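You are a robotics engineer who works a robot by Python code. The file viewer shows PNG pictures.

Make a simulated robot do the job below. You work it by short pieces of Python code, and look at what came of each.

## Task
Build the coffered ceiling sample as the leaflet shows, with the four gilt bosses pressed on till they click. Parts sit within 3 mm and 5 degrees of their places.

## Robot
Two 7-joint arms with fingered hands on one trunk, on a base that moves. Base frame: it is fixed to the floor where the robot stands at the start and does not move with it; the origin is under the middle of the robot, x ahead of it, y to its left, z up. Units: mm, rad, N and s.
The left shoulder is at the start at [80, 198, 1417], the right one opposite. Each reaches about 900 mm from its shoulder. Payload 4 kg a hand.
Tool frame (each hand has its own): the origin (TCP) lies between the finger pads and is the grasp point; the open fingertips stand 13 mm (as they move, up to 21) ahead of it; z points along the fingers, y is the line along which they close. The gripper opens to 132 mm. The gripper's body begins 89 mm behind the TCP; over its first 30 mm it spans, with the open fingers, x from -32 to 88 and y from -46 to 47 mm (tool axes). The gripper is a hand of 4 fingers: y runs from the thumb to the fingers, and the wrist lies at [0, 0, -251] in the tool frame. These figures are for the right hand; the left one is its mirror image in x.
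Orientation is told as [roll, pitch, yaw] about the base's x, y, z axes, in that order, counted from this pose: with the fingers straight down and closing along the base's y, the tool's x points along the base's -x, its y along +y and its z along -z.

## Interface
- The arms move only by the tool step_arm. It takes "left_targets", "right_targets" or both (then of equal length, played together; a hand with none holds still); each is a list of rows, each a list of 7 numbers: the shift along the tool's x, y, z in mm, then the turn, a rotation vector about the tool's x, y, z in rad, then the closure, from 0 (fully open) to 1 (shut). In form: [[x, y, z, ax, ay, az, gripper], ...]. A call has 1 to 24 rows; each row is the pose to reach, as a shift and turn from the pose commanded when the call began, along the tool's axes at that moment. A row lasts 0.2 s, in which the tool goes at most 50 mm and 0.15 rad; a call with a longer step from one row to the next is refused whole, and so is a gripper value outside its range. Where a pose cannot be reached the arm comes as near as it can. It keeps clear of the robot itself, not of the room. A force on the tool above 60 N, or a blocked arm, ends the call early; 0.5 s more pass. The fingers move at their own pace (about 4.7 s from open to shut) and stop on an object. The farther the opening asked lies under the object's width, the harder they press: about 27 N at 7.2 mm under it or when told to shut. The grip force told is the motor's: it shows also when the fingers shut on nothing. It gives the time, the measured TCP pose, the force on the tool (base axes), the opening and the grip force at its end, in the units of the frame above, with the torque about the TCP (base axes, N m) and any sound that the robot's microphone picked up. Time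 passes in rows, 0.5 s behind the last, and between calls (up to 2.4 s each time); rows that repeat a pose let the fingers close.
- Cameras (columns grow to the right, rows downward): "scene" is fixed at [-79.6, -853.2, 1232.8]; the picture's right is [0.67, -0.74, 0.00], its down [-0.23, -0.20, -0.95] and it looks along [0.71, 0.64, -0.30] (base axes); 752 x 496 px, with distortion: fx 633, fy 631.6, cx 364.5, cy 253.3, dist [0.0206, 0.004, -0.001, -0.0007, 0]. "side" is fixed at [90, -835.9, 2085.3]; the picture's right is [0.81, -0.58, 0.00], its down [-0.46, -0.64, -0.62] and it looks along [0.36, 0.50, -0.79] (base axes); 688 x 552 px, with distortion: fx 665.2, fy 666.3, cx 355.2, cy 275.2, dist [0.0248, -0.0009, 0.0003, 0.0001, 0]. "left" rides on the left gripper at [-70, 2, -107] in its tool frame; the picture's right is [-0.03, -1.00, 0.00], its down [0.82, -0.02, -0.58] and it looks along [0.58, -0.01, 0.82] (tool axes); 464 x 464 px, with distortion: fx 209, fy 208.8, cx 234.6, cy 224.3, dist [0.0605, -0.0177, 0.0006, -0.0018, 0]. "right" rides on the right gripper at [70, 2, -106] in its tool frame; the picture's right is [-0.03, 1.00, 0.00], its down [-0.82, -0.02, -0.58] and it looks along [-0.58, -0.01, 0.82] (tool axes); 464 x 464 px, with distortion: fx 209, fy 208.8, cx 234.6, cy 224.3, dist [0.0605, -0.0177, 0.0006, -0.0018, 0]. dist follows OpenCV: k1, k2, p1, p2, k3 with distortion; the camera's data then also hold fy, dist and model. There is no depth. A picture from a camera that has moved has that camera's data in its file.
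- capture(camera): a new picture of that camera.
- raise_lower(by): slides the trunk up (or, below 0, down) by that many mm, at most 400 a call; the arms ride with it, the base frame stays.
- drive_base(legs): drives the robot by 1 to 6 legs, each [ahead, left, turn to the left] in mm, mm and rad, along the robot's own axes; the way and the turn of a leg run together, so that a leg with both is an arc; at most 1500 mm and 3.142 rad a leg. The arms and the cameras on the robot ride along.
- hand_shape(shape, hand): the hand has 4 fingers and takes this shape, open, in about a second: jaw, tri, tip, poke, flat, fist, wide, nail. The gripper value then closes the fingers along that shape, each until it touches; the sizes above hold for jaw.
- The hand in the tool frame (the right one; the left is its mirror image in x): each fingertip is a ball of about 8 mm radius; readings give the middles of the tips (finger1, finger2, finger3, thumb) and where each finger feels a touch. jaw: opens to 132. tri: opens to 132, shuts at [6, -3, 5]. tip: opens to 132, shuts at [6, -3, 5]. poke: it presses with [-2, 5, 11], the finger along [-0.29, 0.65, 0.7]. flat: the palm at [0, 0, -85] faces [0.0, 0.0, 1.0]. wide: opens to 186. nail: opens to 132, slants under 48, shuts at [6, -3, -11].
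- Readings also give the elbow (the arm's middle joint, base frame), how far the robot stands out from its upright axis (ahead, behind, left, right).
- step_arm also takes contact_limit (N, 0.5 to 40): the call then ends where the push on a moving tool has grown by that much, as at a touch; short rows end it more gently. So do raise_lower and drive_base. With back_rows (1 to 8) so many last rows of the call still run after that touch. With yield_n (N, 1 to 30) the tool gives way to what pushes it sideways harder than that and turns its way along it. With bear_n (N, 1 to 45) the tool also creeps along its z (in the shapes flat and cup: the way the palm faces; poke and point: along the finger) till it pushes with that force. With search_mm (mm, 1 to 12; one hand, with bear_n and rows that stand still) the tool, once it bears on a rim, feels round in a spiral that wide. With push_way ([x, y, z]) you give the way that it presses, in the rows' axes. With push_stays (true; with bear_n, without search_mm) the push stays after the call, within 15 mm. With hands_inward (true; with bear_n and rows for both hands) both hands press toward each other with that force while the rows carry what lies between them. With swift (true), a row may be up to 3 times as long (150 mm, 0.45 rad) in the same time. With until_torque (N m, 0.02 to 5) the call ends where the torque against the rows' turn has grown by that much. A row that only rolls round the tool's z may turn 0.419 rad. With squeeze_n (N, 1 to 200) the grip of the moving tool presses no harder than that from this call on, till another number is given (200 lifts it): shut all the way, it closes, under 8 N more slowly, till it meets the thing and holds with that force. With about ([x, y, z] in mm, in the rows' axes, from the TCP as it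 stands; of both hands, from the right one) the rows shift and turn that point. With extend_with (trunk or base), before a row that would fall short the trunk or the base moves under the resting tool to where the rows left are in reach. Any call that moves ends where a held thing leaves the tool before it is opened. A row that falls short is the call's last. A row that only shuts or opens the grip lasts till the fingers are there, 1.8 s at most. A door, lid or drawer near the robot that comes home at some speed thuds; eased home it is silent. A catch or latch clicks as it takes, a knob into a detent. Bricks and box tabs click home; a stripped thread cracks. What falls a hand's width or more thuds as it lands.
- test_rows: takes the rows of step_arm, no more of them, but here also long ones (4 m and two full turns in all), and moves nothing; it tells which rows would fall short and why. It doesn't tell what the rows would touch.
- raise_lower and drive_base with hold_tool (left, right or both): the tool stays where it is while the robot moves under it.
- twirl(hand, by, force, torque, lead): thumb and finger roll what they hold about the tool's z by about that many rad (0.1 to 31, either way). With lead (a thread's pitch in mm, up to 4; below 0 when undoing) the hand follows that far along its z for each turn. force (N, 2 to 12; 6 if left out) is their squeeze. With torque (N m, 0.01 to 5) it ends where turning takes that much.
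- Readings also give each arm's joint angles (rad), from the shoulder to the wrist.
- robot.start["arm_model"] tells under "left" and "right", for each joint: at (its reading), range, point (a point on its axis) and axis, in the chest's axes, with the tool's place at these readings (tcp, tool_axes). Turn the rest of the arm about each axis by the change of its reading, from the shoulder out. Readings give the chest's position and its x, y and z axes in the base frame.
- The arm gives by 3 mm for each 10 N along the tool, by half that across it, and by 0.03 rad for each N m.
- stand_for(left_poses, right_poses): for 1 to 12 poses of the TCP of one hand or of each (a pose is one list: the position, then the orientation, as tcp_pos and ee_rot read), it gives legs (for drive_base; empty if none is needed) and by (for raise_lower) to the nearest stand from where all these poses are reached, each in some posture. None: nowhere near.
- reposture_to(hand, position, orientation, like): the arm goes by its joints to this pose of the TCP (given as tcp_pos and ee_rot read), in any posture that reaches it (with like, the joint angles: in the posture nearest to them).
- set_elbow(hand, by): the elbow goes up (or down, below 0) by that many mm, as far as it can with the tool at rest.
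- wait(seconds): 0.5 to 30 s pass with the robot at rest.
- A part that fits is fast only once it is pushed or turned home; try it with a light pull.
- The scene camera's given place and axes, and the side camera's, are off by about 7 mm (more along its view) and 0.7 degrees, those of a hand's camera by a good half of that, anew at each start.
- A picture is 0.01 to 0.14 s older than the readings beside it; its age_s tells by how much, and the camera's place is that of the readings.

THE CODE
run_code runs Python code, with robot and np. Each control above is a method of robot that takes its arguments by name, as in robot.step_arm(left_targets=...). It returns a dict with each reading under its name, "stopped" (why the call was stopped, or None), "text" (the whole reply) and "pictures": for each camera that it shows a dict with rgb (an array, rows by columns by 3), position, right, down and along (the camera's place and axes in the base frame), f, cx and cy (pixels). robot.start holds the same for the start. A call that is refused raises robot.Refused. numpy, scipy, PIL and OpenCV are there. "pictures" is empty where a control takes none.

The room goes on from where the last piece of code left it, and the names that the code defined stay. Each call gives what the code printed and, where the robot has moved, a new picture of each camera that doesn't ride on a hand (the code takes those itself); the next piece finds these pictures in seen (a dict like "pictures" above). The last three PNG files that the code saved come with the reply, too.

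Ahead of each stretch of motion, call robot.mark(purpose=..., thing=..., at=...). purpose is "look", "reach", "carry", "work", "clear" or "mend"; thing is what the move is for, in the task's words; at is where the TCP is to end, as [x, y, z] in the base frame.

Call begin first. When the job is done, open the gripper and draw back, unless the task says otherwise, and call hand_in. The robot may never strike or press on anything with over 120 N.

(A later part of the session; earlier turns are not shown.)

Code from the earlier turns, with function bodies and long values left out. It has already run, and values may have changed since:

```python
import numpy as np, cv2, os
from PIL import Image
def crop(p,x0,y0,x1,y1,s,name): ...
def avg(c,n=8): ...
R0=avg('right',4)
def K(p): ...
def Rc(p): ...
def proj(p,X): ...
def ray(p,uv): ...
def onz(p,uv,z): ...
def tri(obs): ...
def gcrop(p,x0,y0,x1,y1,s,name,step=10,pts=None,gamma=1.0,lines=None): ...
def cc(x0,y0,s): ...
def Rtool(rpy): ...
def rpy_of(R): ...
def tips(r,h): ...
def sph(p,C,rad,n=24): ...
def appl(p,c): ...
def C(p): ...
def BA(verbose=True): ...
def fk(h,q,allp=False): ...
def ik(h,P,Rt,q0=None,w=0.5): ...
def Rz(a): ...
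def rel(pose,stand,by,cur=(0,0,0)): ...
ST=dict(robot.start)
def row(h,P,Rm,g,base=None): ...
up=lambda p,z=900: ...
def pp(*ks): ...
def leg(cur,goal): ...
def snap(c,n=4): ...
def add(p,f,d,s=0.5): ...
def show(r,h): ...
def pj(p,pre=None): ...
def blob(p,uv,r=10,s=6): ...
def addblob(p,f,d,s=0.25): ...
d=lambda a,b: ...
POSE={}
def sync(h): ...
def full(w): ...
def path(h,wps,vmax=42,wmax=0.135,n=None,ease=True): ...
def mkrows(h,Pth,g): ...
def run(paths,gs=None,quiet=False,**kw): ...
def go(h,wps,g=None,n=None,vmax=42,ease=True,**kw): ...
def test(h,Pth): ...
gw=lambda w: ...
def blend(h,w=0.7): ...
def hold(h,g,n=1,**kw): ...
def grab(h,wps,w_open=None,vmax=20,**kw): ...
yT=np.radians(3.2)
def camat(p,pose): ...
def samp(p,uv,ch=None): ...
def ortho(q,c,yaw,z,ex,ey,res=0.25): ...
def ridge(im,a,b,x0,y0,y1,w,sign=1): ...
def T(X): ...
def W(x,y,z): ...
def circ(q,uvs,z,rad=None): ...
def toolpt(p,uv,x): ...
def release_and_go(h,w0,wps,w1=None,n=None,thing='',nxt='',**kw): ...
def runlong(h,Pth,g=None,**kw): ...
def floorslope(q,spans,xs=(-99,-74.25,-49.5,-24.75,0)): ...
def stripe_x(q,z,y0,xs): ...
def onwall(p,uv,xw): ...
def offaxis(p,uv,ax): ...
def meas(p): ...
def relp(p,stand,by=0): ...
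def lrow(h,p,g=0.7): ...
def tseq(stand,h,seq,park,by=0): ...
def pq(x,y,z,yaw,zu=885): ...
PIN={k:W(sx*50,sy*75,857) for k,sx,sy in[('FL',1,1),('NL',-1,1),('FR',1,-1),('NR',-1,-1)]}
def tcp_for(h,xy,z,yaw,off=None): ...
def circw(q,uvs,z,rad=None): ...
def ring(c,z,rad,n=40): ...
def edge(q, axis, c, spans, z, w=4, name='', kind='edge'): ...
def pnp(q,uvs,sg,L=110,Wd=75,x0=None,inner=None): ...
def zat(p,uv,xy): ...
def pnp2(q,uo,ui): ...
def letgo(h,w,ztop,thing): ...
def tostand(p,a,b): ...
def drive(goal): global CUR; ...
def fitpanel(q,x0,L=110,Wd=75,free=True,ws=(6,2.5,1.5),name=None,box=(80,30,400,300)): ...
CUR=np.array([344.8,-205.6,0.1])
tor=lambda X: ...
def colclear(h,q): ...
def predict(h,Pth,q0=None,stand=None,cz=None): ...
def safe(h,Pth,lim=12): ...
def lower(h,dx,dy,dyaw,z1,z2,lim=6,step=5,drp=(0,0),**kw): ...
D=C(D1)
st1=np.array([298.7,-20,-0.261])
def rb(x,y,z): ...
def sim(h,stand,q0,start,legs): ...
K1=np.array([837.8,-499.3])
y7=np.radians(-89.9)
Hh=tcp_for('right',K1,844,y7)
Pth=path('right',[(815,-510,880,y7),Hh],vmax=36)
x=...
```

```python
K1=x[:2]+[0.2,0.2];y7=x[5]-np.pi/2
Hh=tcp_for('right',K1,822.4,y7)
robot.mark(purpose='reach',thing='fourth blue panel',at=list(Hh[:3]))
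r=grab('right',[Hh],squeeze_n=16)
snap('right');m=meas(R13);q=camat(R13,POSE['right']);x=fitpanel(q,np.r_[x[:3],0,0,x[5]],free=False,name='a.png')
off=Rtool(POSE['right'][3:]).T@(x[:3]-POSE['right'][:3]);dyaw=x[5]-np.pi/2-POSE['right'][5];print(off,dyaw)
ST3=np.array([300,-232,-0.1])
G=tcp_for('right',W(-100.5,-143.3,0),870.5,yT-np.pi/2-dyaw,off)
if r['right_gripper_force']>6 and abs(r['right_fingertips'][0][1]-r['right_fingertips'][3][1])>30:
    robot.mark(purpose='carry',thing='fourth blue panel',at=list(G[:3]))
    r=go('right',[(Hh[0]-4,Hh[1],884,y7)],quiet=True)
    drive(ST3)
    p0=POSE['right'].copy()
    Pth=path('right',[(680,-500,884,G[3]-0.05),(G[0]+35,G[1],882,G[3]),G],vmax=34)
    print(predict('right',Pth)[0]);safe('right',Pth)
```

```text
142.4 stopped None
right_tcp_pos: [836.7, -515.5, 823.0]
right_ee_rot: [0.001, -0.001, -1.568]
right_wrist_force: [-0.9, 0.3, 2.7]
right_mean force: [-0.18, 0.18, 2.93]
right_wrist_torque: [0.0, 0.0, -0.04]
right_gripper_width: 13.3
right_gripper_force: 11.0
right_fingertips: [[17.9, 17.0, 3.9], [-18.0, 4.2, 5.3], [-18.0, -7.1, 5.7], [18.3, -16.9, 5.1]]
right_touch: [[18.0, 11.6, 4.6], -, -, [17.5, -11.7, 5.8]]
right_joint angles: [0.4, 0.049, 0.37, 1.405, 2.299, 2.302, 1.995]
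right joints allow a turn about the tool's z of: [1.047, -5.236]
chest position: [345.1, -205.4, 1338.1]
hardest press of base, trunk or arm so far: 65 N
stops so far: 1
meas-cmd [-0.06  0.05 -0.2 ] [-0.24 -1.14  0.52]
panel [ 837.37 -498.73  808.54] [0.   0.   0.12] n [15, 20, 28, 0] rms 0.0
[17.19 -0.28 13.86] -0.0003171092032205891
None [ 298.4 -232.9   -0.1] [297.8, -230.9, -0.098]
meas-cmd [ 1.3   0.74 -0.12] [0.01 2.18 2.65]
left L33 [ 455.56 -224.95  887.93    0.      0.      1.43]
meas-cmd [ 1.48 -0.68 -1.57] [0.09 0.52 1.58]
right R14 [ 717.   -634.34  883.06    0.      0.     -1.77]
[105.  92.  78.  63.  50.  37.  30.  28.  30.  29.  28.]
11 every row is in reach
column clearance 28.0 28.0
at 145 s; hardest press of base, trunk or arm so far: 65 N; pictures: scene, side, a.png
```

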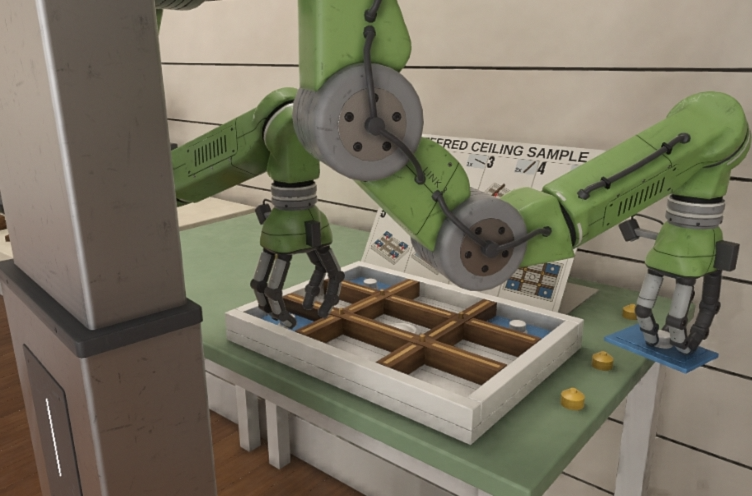

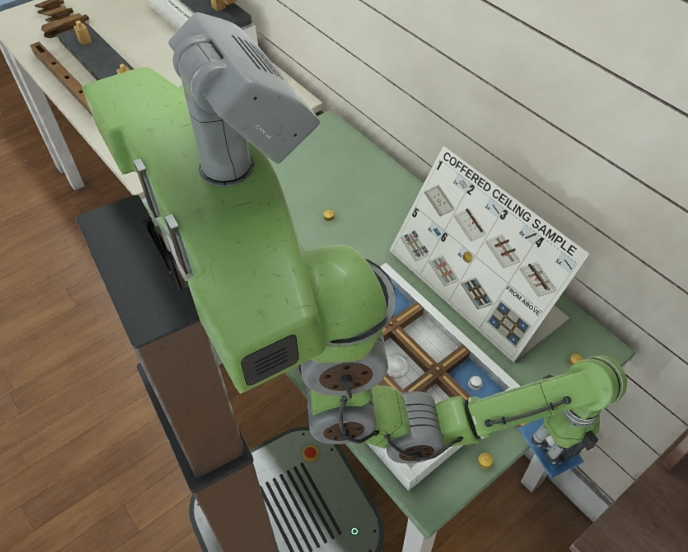

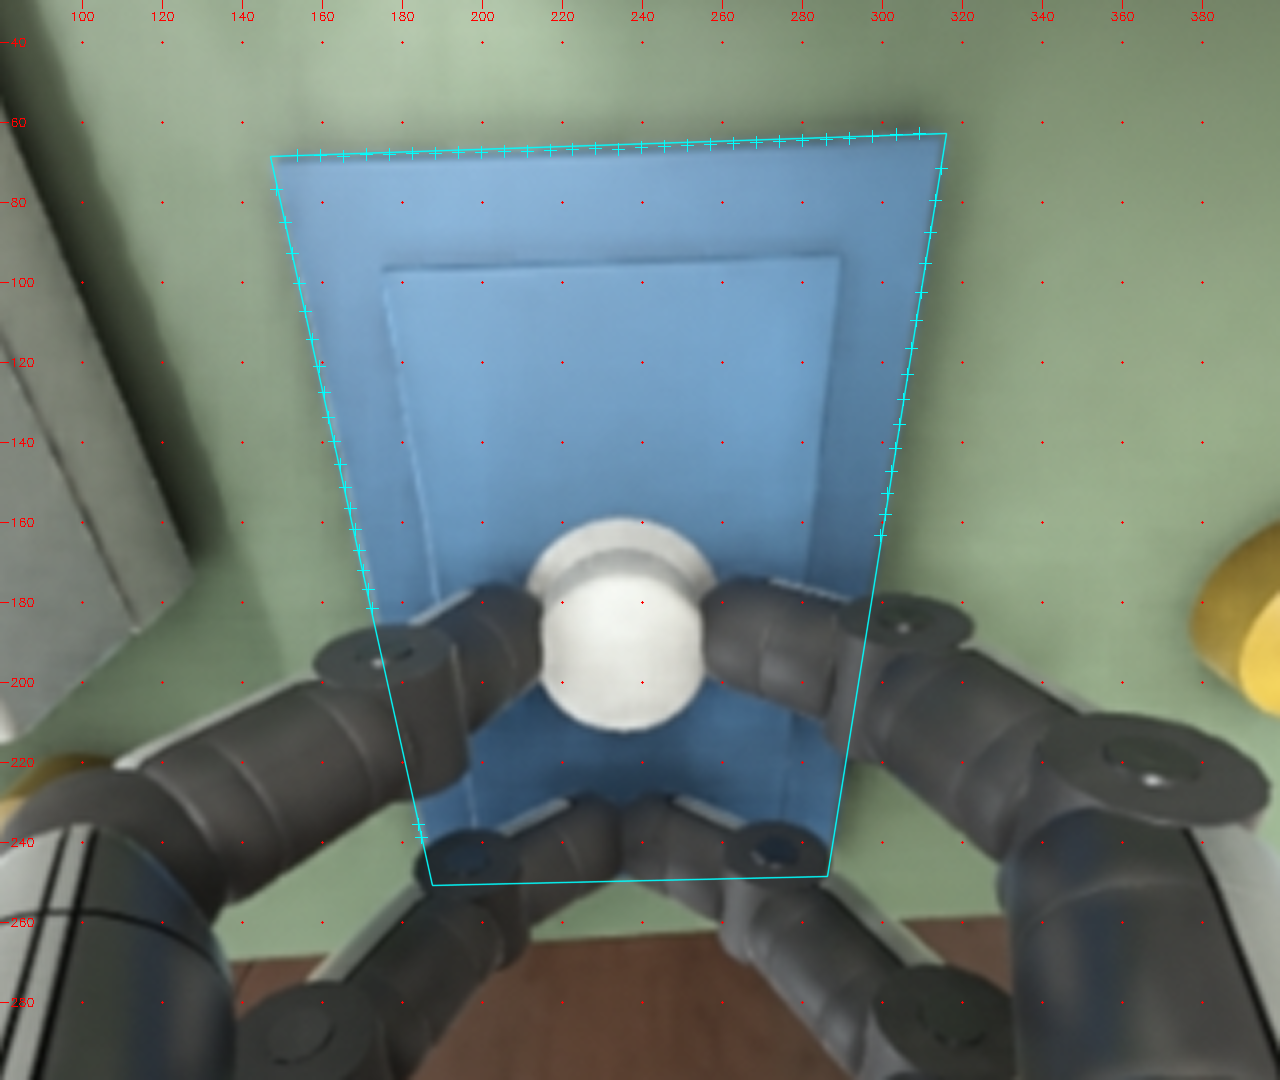

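```python
import inspect
robot.mark(purpose='carry',thing='fourth blue panel',at=[float(G[0]),float(G[1]),843])
r=run({'right':Pth})
p=snap('right');print(p['id']);q=camat(p,POSE['right'])
gcrop(q,0,0,464,464,2,'a.png',40)
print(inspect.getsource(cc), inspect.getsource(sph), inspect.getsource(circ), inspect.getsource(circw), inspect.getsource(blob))
```

```text
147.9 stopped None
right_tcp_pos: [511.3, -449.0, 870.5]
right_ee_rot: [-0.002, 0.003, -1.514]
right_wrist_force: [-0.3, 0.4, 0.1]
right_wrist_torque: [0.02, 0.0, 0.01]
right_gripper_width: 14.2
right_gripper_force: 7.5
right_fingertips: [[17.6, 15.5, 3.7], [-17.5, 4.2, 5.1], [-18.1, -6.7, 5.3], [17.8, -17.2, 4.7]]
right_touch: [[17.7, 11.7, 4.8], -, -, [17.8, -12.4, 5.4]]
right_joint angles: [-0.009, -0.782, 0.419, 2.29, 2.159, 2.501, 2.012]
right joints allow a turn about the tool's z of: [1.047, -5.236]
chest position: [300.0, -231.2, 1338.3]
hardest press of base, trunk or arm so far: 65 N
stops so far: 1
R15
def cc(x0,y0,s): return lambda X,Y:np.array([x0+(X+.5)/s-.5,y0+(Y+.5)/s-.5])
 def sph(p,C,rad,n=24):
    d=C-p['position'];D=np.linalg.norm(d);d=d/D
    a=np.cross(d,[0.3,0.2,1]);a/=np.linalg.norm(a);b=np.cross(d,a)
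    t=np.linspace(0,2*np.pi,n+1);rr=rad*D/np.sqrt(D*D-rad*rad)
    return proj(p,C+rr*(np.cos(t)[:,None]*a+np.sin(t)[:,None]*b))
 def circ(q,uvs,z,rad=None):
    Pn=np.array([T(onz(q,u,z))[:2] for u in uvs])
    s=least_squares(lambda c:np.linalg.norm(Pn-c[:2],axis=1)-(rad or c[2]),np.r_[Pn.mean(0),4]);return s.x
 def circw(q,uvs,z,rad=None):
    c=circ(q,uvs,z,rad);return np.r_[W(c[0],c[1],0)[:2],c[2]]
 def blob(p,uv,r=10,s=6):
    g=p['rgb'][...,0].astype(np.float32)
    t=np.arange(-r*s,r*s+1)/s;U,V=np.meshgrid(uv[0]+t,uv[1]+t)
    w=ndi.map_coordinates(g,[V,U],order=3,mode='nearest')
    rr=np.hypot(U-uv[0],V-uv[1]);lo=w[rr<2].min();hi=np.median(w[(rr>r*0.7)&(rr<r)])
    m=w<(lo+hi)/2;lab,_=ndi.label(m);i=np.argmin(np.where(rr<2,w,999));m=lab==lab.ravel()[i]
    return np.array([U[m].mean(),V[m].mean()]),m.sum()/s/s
at 148 s; hardest press of base, trunk or arm so far: 65 N; pictures: scene, side, a.png
```

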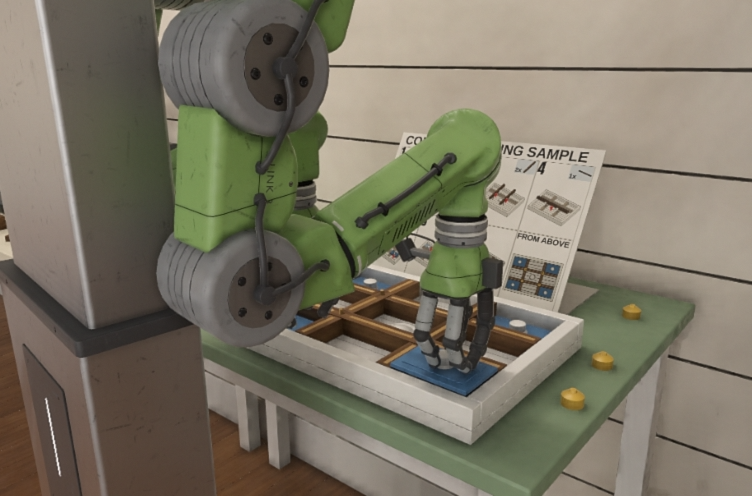

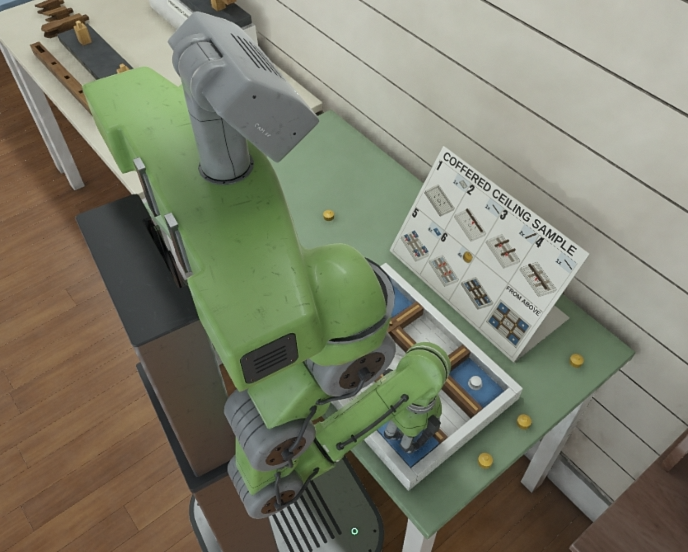

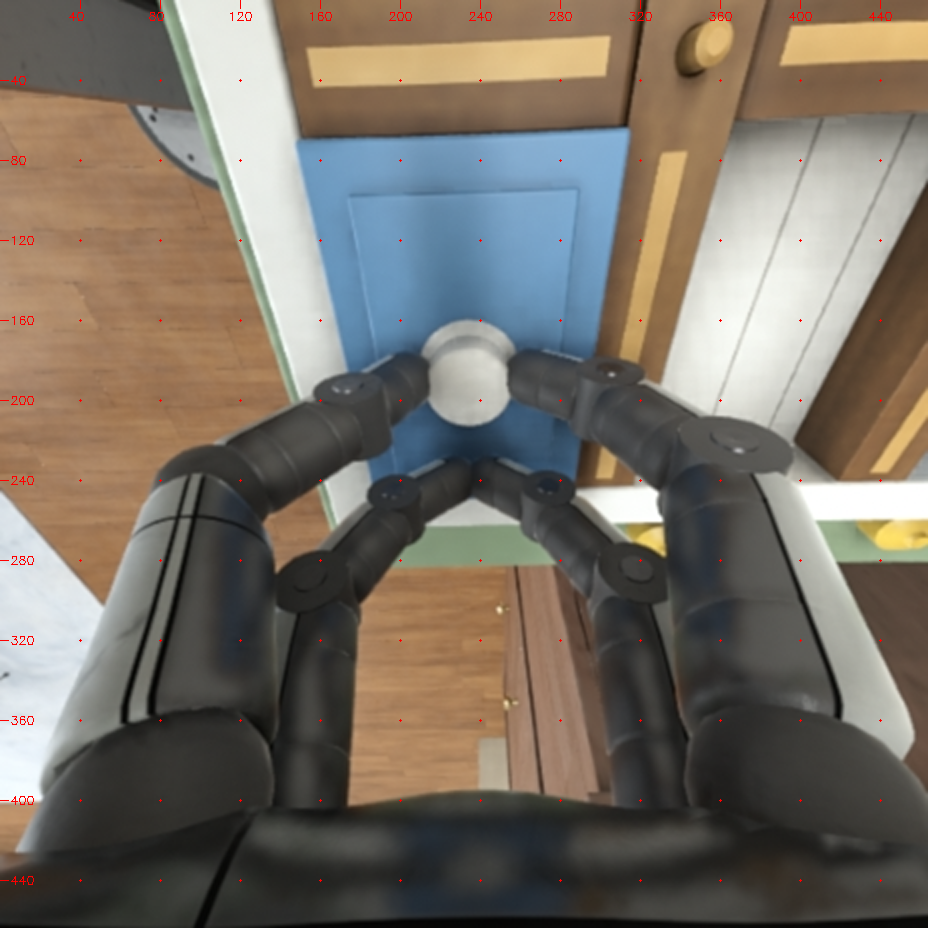

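```python
c0=POSE['right'][:3]+Rtool(POSE['right'][3:])@off
x=fitpanel(q,np.r_[c0,0,0,yT],L=110.6,Wd=75.6,free=False,name='a.png',box=(80,0,400,280))
print('panel in tray',T(x[:3]),'yaw mrad',1000*(x[5]-yT))
zt=848.5
edge(q,'y',-75.5,[-125,-115,-105,-95,-85,-78],zt,7,'C stripe','ridge')
edge(q,'x',-50,[-105,-115,-125,-135,-145],zt,7,'B stripe','ridge')
edge(q,'x',-159,[-70,-80,-90,-100,-110,-120,-130,-140],zt,4,'rim outer')
edge(q,'x',-139.5,[-68,-74,-80],zt,4,'rim inner')
edge(q,'x',-62,[-68,-74,-80],zt,3,'B edge')
edge(q,'y',-87.5,[-30,-20,-10],zt,3,'C edge')
edge(q,'y',-219,[-30,-20,-10,0,10,20],zt,5,'right outer')
edge(q,'y',-199.5,[-55,-45],zt,4,'right inner')
```

```text
panel [ 510.79 -432.45  856.64] [-0.   -0.    3.41] n [17, 21, 28, 0] rms 0.11
panel in tray [-100.61 -143.65  856.64] yaw mrad 3.597617071779427
C stripe y [-76.15 -76.15 -76.1  -76.05 -76.05 -76.05] mean -76.09 yaw 2.6
B stripe x [-49.65 -49.65 -49.75 -49.75 -49.8 ] mean -49.72 yaw -4.0
rim outer x [-158.8 -158.8 -158.8 -158.8 -158.8 -158.8 -158.8 -158.9] mean -158.81 yaw -0.8
rim inner x [-139.3 -139.4 -139.5] mean -139.40 yaw -16.7
B edge x [-61.9 -61.8 -61.8] mean -61.83 yaw 8.3
C edge y [-88.3 -88.4 -88.1] mean -88.27 yaw 10.0
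right outer y [-220.1 -223.2 -216.5 -214.7 -214.6 -214.9] mean -217.33 yaw 153.1
right inner y [-200.6 -200.2] mean -200.40 yaw 40.0
at 148 s; hardest press of base, trunk or arm so far: 65 N; pictures: a.png
```

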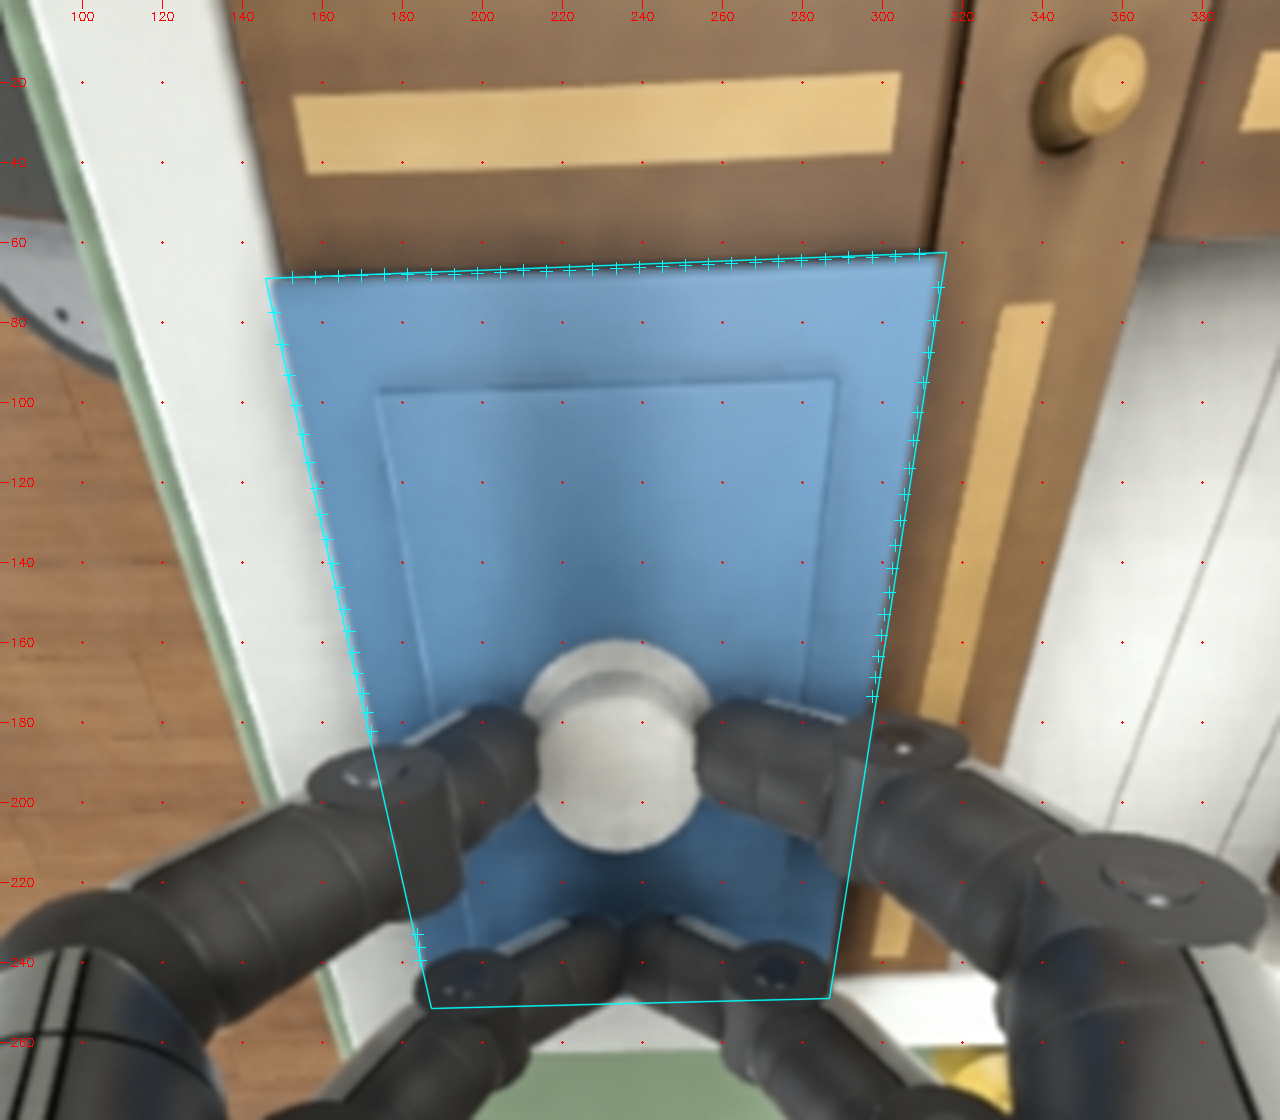

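```python
r=lower('right',0.0,-0.7,-0.004,869,837,lim=3.5,step=4)
print(POSE['right'])
p=snap('right');print(p['id']);q=camat(p,POSE['right'])
gcrop(q,0,0,464,464,2,'a.png',40)
```

```text
150.3 stopped stopped in row 10 (right hand): the force on the tool changed by as much as was asked; the commanded pose now lies on the row's line, as far along as the tool got
right_tcp_pos: [512.4, -448.3, 845.3]
right_ee_rot: [0.0, 0.005, -1.514]
right_wrist_force: [-1.4, -0.1, 1.1]
right_wrist_torque: [0.03, -0.04, 0.02]
right_gripper_width: 13.4
right_gripper_force: 9.6
right_fingertips: [[17.6, 15.5, 3.7], [-17.5, 4.2, 5.1], [-17.7, -6.3, 4.0], [17.8, -17.2, 4.7]]
right_touch: [[17.7, 10.1, 5.8], -, -, [18.2, -13.0, 5.0]]
right_joint angles: [-0.007, -0.773, 0.375, 2.239, 2.281, 2.337, 2.129]
right joints allow a turn about the tool's z of: [0.873, -5.236]
chest position: [300.2, -231.2, 1338.3]
hardest press of base, trunk or arm so far: 65 N
stops so far: 1
stopped in row 10 (right hand): the force on the tool changed by as much as was asked; the commanded pose now lies on the row's line, as far along as the tool got
[ 512.16 -449.94  845.3     0.      0.     -1.52]
R16
at 150 s; hardest press of base, trunk or arm so far: 65 N; pictures: scene, side, a.png
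```

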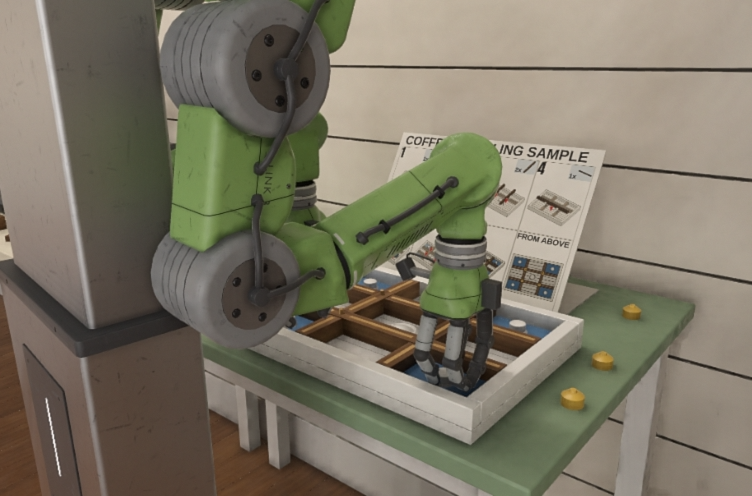

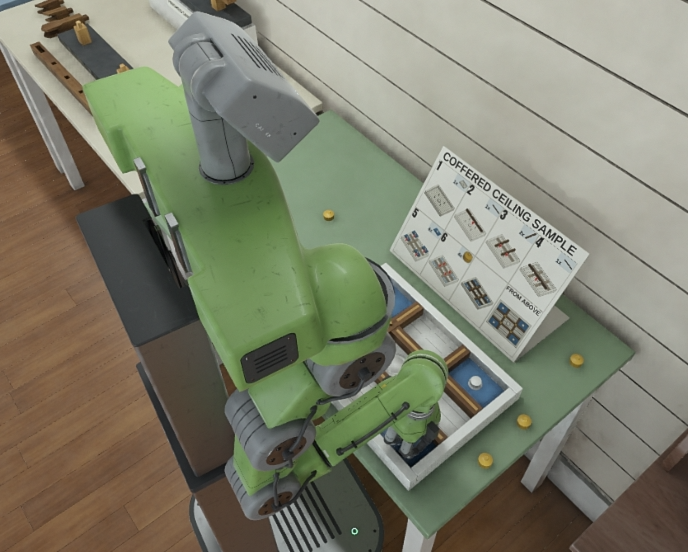

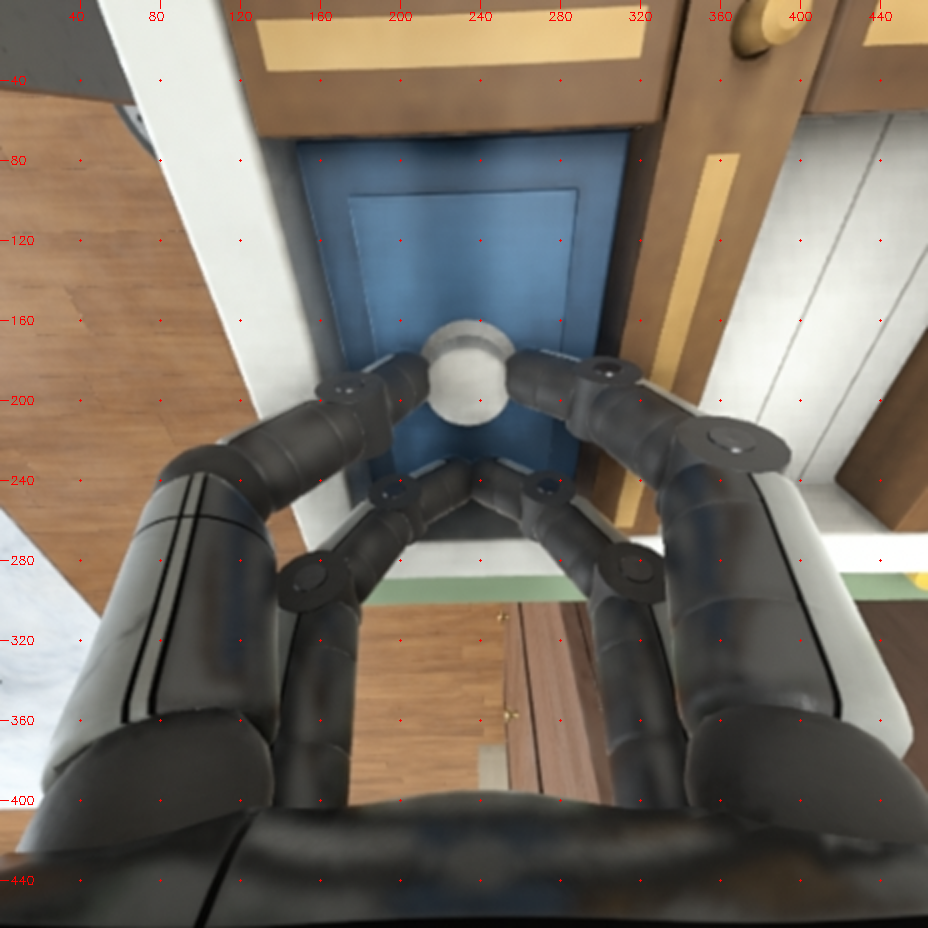

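```python
s=snap('scene');d=snap('side');print(s['id'],d['id'])
Bs={'b1':(619,-553.7),'b2':(741.5,-539),'b3':(940,-502),'b4':(745.5,183)}
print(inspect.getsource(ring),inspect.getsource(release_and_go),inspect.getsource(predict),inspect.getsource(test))
tiles=[]
for k,b in Bs.items():
    row=[]
    for pp in (C(s),C(d)):
        uv=proj(pp,np.array([[*b,810]]))[0];u,v=np.clip(uv.round().astype(int),[22,22],[pp['rgb'].shape[1]-22,pp['rgb'].shape[0]-22])
        row.append(gcrop(pp,u-22,v-22,u+22,v+22,8,None,100,lines=[proj(pp,ring(b,z,15)) for z in (803,815)]))
        row.append(gcrop(pp,u-22,v-22,u+22,v+22,8,None,100))
    tiles.append(np.hstack(row))
Image.fromarray(np.vstack(tiles)).save('a.png')
print({k:v for k,v in ST.items() if 'left' in k})
```

```text
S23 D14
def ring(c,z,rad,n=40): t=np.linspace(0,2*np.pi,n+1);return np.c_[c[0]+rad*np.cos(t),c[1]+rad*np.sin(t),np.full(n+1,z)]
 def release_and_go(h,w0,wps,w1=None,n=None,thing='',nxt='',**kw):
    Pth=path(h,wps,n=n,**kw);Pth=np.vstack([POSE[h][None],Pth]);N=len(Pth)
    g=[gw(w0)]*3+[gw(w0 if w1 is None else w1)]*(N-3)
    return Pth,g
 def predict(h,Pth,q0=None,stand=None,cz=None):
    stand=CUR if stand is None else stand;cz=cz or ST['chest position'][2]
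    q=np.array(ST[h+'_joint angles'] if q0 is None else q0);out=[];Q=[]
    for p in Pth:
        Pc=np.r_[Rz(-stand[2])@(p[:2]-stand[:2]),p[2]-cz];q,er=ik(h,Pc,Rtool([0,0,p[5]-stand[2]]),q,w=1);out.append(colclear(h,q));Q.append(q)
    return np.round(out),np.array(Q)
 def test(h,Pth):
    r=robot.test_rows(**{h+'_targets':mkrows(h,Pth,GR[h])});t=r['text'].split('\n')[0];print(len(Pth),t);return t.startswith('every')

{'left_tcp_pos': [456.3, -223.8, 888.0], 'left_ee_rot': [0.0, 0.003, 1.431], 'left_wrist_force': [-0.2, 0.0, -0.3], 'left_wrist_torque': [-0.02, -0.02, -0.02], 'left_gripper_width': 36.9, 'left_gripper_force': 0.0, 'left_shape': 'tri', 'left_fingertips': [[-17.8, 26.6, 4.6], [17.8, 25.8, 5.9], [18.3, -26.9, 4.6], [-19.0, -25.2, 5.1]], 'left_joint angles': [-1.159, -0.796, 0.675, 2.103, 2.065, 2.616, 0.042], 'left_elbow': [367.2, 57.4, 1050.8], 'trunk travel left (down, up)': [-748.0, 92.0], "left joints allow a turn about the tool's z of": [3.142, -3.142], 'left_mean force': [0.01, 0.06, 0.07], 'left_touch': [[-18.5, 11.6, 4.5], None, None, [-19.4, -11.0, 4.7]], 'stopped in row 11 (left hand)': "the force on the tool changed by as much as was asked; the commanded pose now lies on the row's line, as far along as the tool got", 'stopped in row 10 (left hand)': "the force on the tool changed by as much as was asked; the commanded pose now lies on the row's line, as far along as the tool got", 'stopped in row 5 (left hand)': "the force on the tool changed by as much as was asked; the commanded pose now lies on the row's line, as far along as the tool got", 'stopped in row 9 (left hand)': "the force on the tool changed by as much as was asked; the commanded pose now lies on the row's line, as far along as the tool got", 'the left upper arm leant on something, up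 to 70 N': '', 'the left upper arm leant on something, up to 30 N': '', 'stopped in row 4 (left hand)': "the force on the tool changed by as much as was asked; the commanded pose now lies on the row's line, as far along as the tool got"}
at 150 s; hardest press of base, trunk or arm so far: 65 N; pictures: a.png
```

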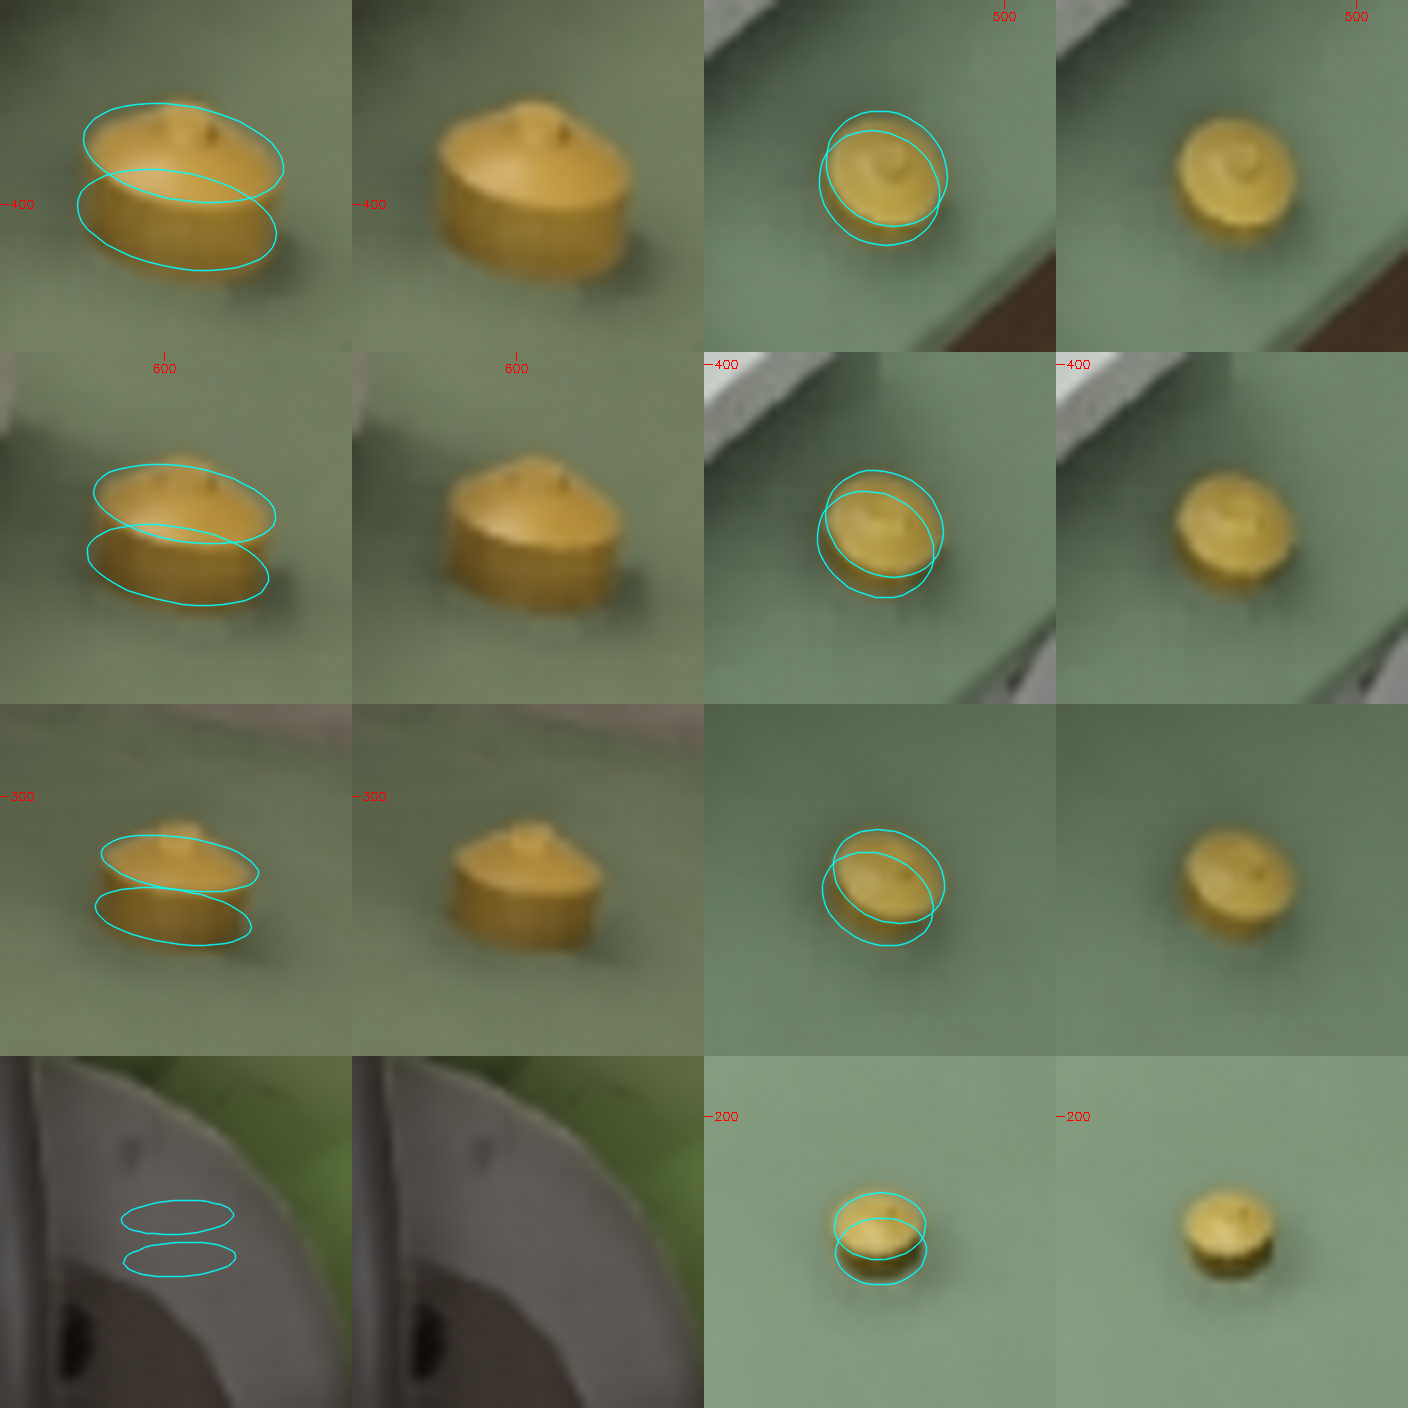

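```python
def sim(h,legs):
    sv=POSE[h].copy();q0=None;out=[]
    for wps in legs:
        P_=path(h,wps);c,Q=predict(h,P_,q0);q0=Q[-1];POSE[h]=P_[-1].copy();out.append((len(P_),c.min(),c[-1]))
    POSE[h]=sv;print(h,out,np.round(q0,2))
L=lambda xy,z,yaw:tcp_for('left',xy,z,yaw)
R_=lambda xy,z,yaw:tcp_for('right',xy,z,yaw)
print(PIN)
for yb,yp in((1.43,1.43),(1.9,2.4),(2.4,2.4),(1.0,1.0),(0.7,0),(0,-0.8),(-0.8,-0.8)):
  for via in ((620,-60),(680,-110)):
    print(yb,yp,via)
    sim('left',[[(*via,888,(1.43+yb)/2),L(Bs['b4'],850,yb)],[L(Bs['b4'],817.5,yb)],[L(Bs['b4'],835,yb),L((690,20),885,(yb+yp)/2),L((600,-190),885,yp)],[L(PIN['NL'],863,yp)]])
```

```text
{'FL': array([ 648.96, -205.73,  857.  ]), 'NL': array([ 549.11, -211.32,  857.  ]), 'FR': array([ 657.33, -355.5 ,  857.  ]), 'NR': array([ 557.49, -361.08,  857.  ])}
1.43 1.43 (620, -60)
left [(13, np.float64(0.0), np.float64(83.0)), (2, np.float64(85.0), np.float64(88.0)), (12, np.float64(7.0), np.float64(100.0)), (3, np.float64(104.0), np.float64(114.0))] [-0.79 -0.65  0.69  1.9   2.14  2.52 -0.25]
1.43 1.43 (680, -110)
left [(15, np.float64(22.0), np.float64(82.0)), (2, np.float64(84.0), np.float64(87.0)), (12, np.float64(6.0), np.float64(100.0)), (3, np.float64(104.0), np.float64(114.0))] [-0.79 -0.66  0.7   1.89  2.15  2.51 -0.24]
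1.9 2.4 (620, -60)
left [(13, np.float64(1.0), np.float64(94.0)), (2, np.float64(97.0), np.float64(99.0)), (12, np.float64(20.0), np.float64(95.0)), (3, np.float64(100.0), np.float64(111.0))] [-0.73 -0.51  0.5   2.    2.05  2.63  0.56]
1.9 2.4 (680, -110)
left [(15, np.float64(27.0), np.float64(93.0)), (2, np.float64(96.0), np.float64(99.0)), (12, np.float64(20.0), np.float64(95.0)), (3, np.float64(100.0), np.float64(111.0))] [-0.73 -0.52  0.51  1.99  2.05  2.63  0.57]
2.4 2.4 (620, -60)
left [(14, np.float64(2.0), np.float64(107.0)), (2, np.float64(109.0), np.float64(112.0)), (12, np.float64(22.0), np.float64(95.0)), (3, np.float64(100.0), np.float64(111.0))] [-0.73 -0.52  0.52  1.99  2.06  2.63  0.57]
2.4 2.4 (680, -110)
left [(15, np.float64(34.0), np.float64(107.0)), (2, np.float64(109.0), np.float64(112.0)), (12, np.float64(22.0), np.float64(95.0)), (3, np.float64(100.0), np.float64(111.0))] [-0.73 -0.53  0.52  1.99  2.06  2.62  0.57]
1.0 1.0 (620, -60)
left [(13, np.float64(-4.0), np.float64(74.0)), (2, np.float64(76.0), np.float64(79.0)), (12, np.float64(-2.0), np.float64(101.0)), (3, np.float64(105.0), np.float64(115.0))] [-0.81 -0.72  0.76  1.87  2.18  2.47 -0.63]
1.0 1.0 (680, -110)
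left [(15, np.float64(18.0), np.float64(72.0)), (2, np.float64(75.0), np.float64(78.0)), (12, np.float64(-3.0), np.float64(101.0)), (3, np.float64(105.0), np.float64(115.0))] [-0.81 -0.73  0.78  1.86  2.19  2.46 -0.62]
0.7 0 (620, -60)
left [(13, np.float64(-7.0), np.float64(69.0)), (2, np.float64(71.0), np.float64(74.0)), (12, np.float64(-10.0), np.float64(99.0)), (3, np.float64(103.0), np.float64(115.0))] [-0.79 -0.9   0.94  1.8   2.28  2.34 -1.54]
0.7 0 (680, -110)
left [(15, np.float64(15.0), np.float64(68.0)), (2, np.float64(70.0), np.float64(73.0)), (12, np.float64(-12.0), np.float64(99.0)), (3, np.float64(103.0), np.float64(115.0))] [-0.79 -0.91  0.96  1.79  2.29  2.32 -1.53]
0 -0.8 (620, -60)
left [(14, np.float64(-13.0), np.float64(63.0)), (2, np.float64(65.0), np.float64(68.0)), (11, np.float64(-22.0), np.float64(93.0)), (3, np.float64(98.0), np.float64(111.0))] [-0.74 -1.12  1.23  1.62  2.4   2.14 -2.28]
0 -0.8 (680, -110)
left [(15, np.float64(9.0), np.float64(61.0)), (2, np.float64(64.0), np.float64(67.0)), (11, np.float64(-22.0), np.float64(93.0)), (3, np.float64(98.0), np.float64(111.0))] [-0.74 -1.12  1.23  1.62  2.4   2.14 -2.28]
-0.8 -0.8 (620, -60)
left [(18, np.float64(-16.0), np.float64(56.0)), (2, np.float64(48.0), np.float64(48.0)), (12, np.float64(-22.0), np.float64(93.0)), (3, np.float64(98.0), np.float64(111.0))] [-0.74 -1.11  1.21  1.63  2.39  2.15 -2.28]
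-0.8 -0.8 (680, -110)
left [(18, np.float64(3.0), np.float64(56.0)), (2, np.float64(48.0), np.float64(48.0)), (12, np.float64(-22.0), np.float64(93.0)), (3, np.float64(98.0), np.float64(111.0))] [-0.74 -1.11  1.21  1.63  2.39  2.15 -2.28]
at 150 s; hardest press of base, trunk or arm so far: 65 N; pictures: none, as the robot has not moved
```

```python
p0=POSE['right']
def leg_to(b,yaw,via): return [[*[(v[0],v[1],886,v[2]) for v in via],R_(Bs[b],865,yaw)],[R_(Bs[b],817.5,yaw)]]
def leg_pin(b,yb,k,yp,via): return [[R_(Bs[b],860,yb),*[(v[0],v[1],886,v[2]) for v in via],R_(PIN[k],880,yp)],[R_(PIN[k],863,yp)],[R_(PIN[k],890,yp)]]
up=[[(p0[0],p0[1],886,p0[5])]]
for y3,yFL in((-0.6,-0.75),(-0.75,-0.75),(-0.9,-0.9)):
  for y1,yNR in((-1.5,-1.5),(-1.3,-1.0),(-1.7,-1.7)):
    print(y3,yFL,y1,yNR)
    sim('right',up+leg_to('b3',y3,[(740,-510,(y3-1.5)/2)])+leg_pin('b3',y3,'FL',yFL,[(800,-490,y3),(720,-350,yFL)])+leg_to('b2',-1.4,[(725,-500,-1.3)])+leg_pin('b2',-1.4,'FR',-1.2,[])+leg_to('b1',y1,[(630,-520,y1)])+leg_pin('b1',y1,'NR',yNR,[]))
print('b1 first')
for y1,yNR in((-1.5,-1.5),(-1.3,-1.0),(-1.7,-1.7)):
    sim('right',up+leg_to('b1',y1,[(600,-540,y1)])+leg_pin('b1',y1,'NR',yNR,[]))
```

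```text
-0.6 -0.75 -1.5 -1.5
right [(2, np.float64(27.0), np.float64(27.0)), (12, np.float64(14.0), np.float64(242.0)), (3, np.float64(251.0), np.float64(251.0)), (14, np.float64(80.0), np.float64(110.0)), (2, np.float64(110.0), np.float64(110.0)), (2, np.float64(110.0), np.float64(110.0)), (10, np.float64(64.0), np.float64(104.0)), (3, np.float64(106.0), np.float64(111.0)), (7, np.float64(58.0), np.float64(71.0)), (2, np.float64(71.0), np.float64(72.0)), (2, np.float64(70.0), np.float64(70.0)), (6, np.float64(24.0), np.float64(39.0)), (3, np.float64(42.0), np.float64(49.0)), (7, np.float64(14.0), np.float64(78.0)), (2, np.float64(78.0), np.float64(78.0)), (2, np.float64(78.0), np.float64(78.0))] [-0.38 -0.71  0.67  2.06  1.98  2.71  2.19]
-0.6 -0.75 -1.3 -1.0
right [(2, np.float64(27.0), np.float64(27.0)), (12, np.float64(14.0), np.float64(242.0)), (3, np.float64(251.0), np.float64(251.0)), (14, np.float64(80.0), np.float64(110.0)), (2, np.float64(110.0), np.float64(110.0)), (2, np.float64(110.0), np.float64(110.0)), (10, np.float64(64.0), np.float64(104.0)), (3, np.float64(106.0), np.float64(111.0)), (7, np.float64(58.0), np.float64(71.0)), (2, np.float64(71.0), np.float64(72.0)), (2, np.float64(70.0), np.float64(70.0)), (6, np.float64(20.0), np.float64(37.0)), (3, np.float64(40.0), np.float64(47.0)), (7, np.float64(11.0), np.float64(78.0)), (2, np.float64(78.0), np.float64(78.0)), (2, np.float64(78.0), np.float64(78.0))] [-0.38 -0.75  0.77  1.97  2.03  2.65  1.74]
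-0.6 -0.75 -1.7 -1.7
right [(2, np.float64(27.0), np.float64(27.0)), (12, np.float64(14.0), np.float64(242.0)), (3, np.float64(251.0), np.float64(251.0)), (14, np.float64(80.0), np.float64(110.0)), (2, np.float64(110.0), np.float64(110.0)), (2, np.float64(110.0), np.float64(110.0)), (10, np.float64(64.0), np.float64(104.0)), (3, np.float64(106.0), np.float64(111.0)), (7, np.float64(58.0), np.float64(71.0)), (2, np.float64(71.0), np.float64(72.0)), (2, np.float64(70.0), np.float64(70.0)), (7, np.float64(28.0), np.float64(42.0)), (3, np.float64(45.0), np.float64(52.0)), (7, np.float64(16.0), np.float64(79.0)), (2, np.float64(79.0), np.float64(79.0)), (2, np.float64(79.0), np.float64(79.0))] [-0.38 -0.7   0.63  2.09  1.96  2.74  2.37]
-0.75 -0.75 -1.5 -1.5
right [(2, np.float64(27.0), np.float64(27.0)), (12, np.float64(15.0), np.float64(241.0)), (3, np.float64(247.0), np.float64(251.0)), (14, np.float64(79.0), np.float64(110.0)), (2, np.float64(110.0), np.float64(110.0)), (2, np.float64(110.0), np.float64(110.0)), (10, np.float64(62.0), np.float64(102.0)), (3, np.float64(104.0), np.float64(109.0)), (7, np.float64(57.0), np.float64(70.0)), (2, np.float64(71.0), np.float64(71.0)), (2, np.float64(70.0), np.float64(70.0)), (6, np.float64(22.0), np.float64(38.0)), (3, np.float64(40.0), np.float64(47.0)), (7, np.float64(12.0), np.float64(78.0)), (2, np.float64(78.0), np.float64(78.0)), (2, np.float64(78.0), np.float64(78.0))] [-0.38 -0.72  0.69  2.05  2.    2.7   2.2 ]
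-0.75 -0.75 -1.3 -1.0
right [(2, np.float64(27.0), np.float64(27.0)), (12, np.float64(15.0), np.float64(241.0)), (3, np.float64(247.0), np.float64(251.0)), (14, np.float64(79.0), np.float64(110.0)), (2, np.float64(110.0), np.float64(110.0)), (2, np.float64(110.0), np.float64(110.0)), (10, np.float64(62.0), np.float64(102.0)), (3, np.float64(104.0), np.float64(109.0)), (7, np.float64(57.0), np.float64(70.0)), (2, np.float64(71.0), np.float64(71.0)), (2, np.float64(70.0), np.float64(70.0)), (6, np.float64(19.0), np.float64(35.0)), (3, np.float64(38.0), np.float64(45.0)), (7, np.float64(9.0), np.float64(78.0)), (2, np.float64(78.0), np.float64(78.0)), (2, np.float64(78.0), np.float64(78.0))] [-0.38 -0.76  0.79  1.96  2.05  2.64  1.75]
-0.75 -0.75 -1.7 -1.7
right [(2, np.float64(27.0), np.float64(27.0)), (12, np.float64(15.0), np.float64(241.0)), (3, np.float64(247.0), np.float64(251.0)), (14, np.float64(79.0), np.float64(110.0)), (2, np.float64(110.0), np.float64(110.0)), (2, np.float64(110.0), np.float64(110.0)), (10, np.float64(62.0), np.float64(102.0)), (3, np.float64(104.0), np.float64(109.0)), (7, np.float64(57.0), np.float64(70.0)), (2, np.float64(71.0), np.float64(71.0)), (2, np.float64(70.0), np.float64(70.0)), (7, np.float64(26.0), np.float64(40.0)), (3, np.float64(43.0), np.float64(50.0)), (7, np.float64(14.0), np.float64(79.0)), (2, np.float64(79.0), np.float64(79.0)), (2, np.float64(79.0), np.float64(79.0))] [-0.38 -0.71  0.64  2.08  1.97  2.72  2.39]
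-0.9 -0.9 -1.5 -1.5
right [(2, np.float64(27.0), np.float64(27.0)), (12, np.float64(15.0), np.float64(239.0)), (3, np.float64(244.0), np.float64(251.0)), (14, np.float64(79.0), np.float64(110.0)), (2, np.float64(110.0), np.float64(110.0)), (2, np.float64(110.0), np.float64(110.0)), (10, np.float64(61.0), np.float64(99.0)), (3, np.float64(101.0), np.float64(106.0)), (7, np.float64(56.0), np.float64(70.0)), (2, np.float64(70.0), np.float64(71.0)), (2, np.float64(70.0), np.float64(70.0)), (6, np.float64(21.0), np.float64(35.0)), (3, np.float64(38.0), np.float64(45.0)), (7, np.float64(10.0), np.float64(78.0)), (2, np.float64(78.0), np.float64(78.0)), (2, np.float64(78.0), np.float64(78.0))] [-0.38 -0.74  0.71  2.03  2.01  2.68  2.22]
-0.9 -0.9 -1.3 -1.0
right [(2, np.float64(27.0), np.float64(27.0)), (12, np.float64(15.0), np.float64(239.0)), (3, np.float64(244.0), np.float64(251.0)), (14, np.float64(79.0), np.float64(110.0)), (2, np.float64(110.0), np.float64(110.0)), (2, np.float64(110.0), np.float64(110.0)), (10, np.float64(61.0), np.float64(99.0)), (3, np.float64(101.0), np.float64(106.0)), (7, np.float64(56.0), np.float64(70.0)), (2, np.float64(70.0), np.float64(71.0)), (2, np.float64(70.0), np.float64(70.0)), (6, np.float64(17.0), np.float64(33.0)), (3, np.float64(36.0), np.float64(42.0)), (7, np.float64(7.0), np.float64(78.0)), (2, np.float64(78.0), np.float64(78.0)), (2, np.float64(78.0), np.float64(78.0))] [-0.38 -0.77  0.81  1.95  2.06  2.62  1.77]
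-0.9 -0.9 -1.7 -1.7
right [(2, np.float64(27.0), np.float64(27.0)), (12, np.float64(15.0), np.float64(239.0)), (3, np.float64(244.0), np.float64(251.0)), (14, np.float64(79.0), np.float64(110.0)), (2, np.float64(110.0), np.float64(110.0)), (2, np.float64(110.0), np.float64(110.0)), (10, np.float64(61.0), np.float64(99.0)), (3, np.float64(101.0), np.float64(106.0)), (7, np.float64(56.0), np.float64(70.0)), (2, np.float64(70.0), np.float64(71.0)), (2, np.float64(70.0), np.float64(70.0)), (7, np.float64(24.0), np.float64(38.0)), (3, np.float64(41.0), np.float64(48.0)), (7, np.float64(12.0), np.float64(79.0)), (2, np.float64(79.0), np.float64(79.0)), (2, np.float64(79.0), np.float64(79.0))] [-0.38 -0.72  0.66  2.07  1.99  2.71  2.4 ]
b1 first
right [(2, np.float64(27.0), np.float64(27.0)), (6, np.float64(-2.0), np.float64(37.0)), (3, np.float64(39.0), np.float64(46.0)), (7, np.float64(11.0), np.float64(78.0)), (2, np.float64(78.0), np.float64(78.0)), (2, np.float64(78.0), np.float64(78.0))] [-0.38 -0.73  0.7   2.04  2.    2.69  2.21]
right [(2, np.float64(27.0), np.float64(27.0)), (6, np.float64(-4.0), np.float64(35.0)), (3, np.float64(37.0), np.float64(44.0)), (7, np.float64(9.0), np.float64(78.0)), (2, np.float64(78.0), np.float64(78.0)), (2, np.float64(78.0), np.float64(78.0))] [-0.38 -0.76  0.8   1.96  2.05  2.64  1.76]
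right [(2, np.float64(27.0), np.float64(27.0)), (6, np.float64(1.0), np.float64(38.0)), (3, np.float64(41.0), np.float64(48.0)), (7, np.float64(13.0), np.float64(79.0)), (2, np.float64(79.0), np.float64(79.0)), (2, np.float64(79.0), np.float64(79.0))] [-0.38 -0.72  0.66  2.08  1.98  2.71  2.4 ]
at 150 s; hardest press of base, trunk or arm so far: 65 N; pictures: none, as the robot has not moved
```

```python
r=letgo('right',28,886,'fourth blue panel')
pNR=snap('right');print(pNR['id']);qNR=camat(pNR,POSE['right'])
wr=[(650,-448,887,-1.35),(820,-510,882,-0.85),R_(Bs['b3'],850,-0.6)]
wl=[(690,-115,888,1.9),(745,50,882,2.2),L(Bs['b4'],850,2.4)]
n=max(len(path('right',wr)),len(path('left',wl)))
Pr=path('right',wr,n=n);Pl=path('left',wl,n=n)
print(np.round(Pr,2),np.round(Pl,2))
gcrop(qNR,0,0,464,464,2,'c.png',40)
if safe('right',Pr,18) and safe('left',Pl,18):
    robot.mark(purpose='reach',thing='gilt boss',at=[float(v) for v in R_(Bs['b3'],817.5,-0.6)[:3]])
    r=run({'right':Pr,'left':Pl},{'right':gw(44),'left':gw(44)})
    pr=snap('right');pl=snap('left');print(pr['id'],pl['id'])
    qr=camat(pr,POSE['right']);ql=camat(pl,POSE['left'])
    gcrop(qr,0,0,464,464,2,'a.png',40,lines=[proj(qr,ring(Bs['b3'],z,14.5)) for z in (803,816)])
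    gcrop(ql,0,0,464,464,2,'b.png',40,lines=[proj(ql,ring(Bs['b4'],z,14.5)) for z in (803,816)])
```

```text
Traceback (most recent call last):
  File "code81", line 1, in <module>
    r=letgo('right',28,886,'fourth blue panel')
  File "code53", line 7, in letgo
    return run({h:Pth},{h:[gw(w)]*5+[gw(37)]*3})
  File "code17", line 27, in run
    for h,Pth in paths.items(): args[h+'_targets']=mkrows(h,Pth,gs.get(h,GR[h]))
                                                   ~~~~~~^^^^^^^^^^^^^^^^^^^^^^^
  File "code17", line 24, in mkrows
    return [row(h,p[:3],Rtool(p[3:]),gg,b) for p,gg in zip(Pth,g)]
            ~~~^^^^^^^^^^^^^^^^^^^^^^^^^^^
TypeError: 'list' object is not callable
at 150 s; hardest press of base, trunk or arm so far: 65 N; pictures: none, as the robot has not moved
```

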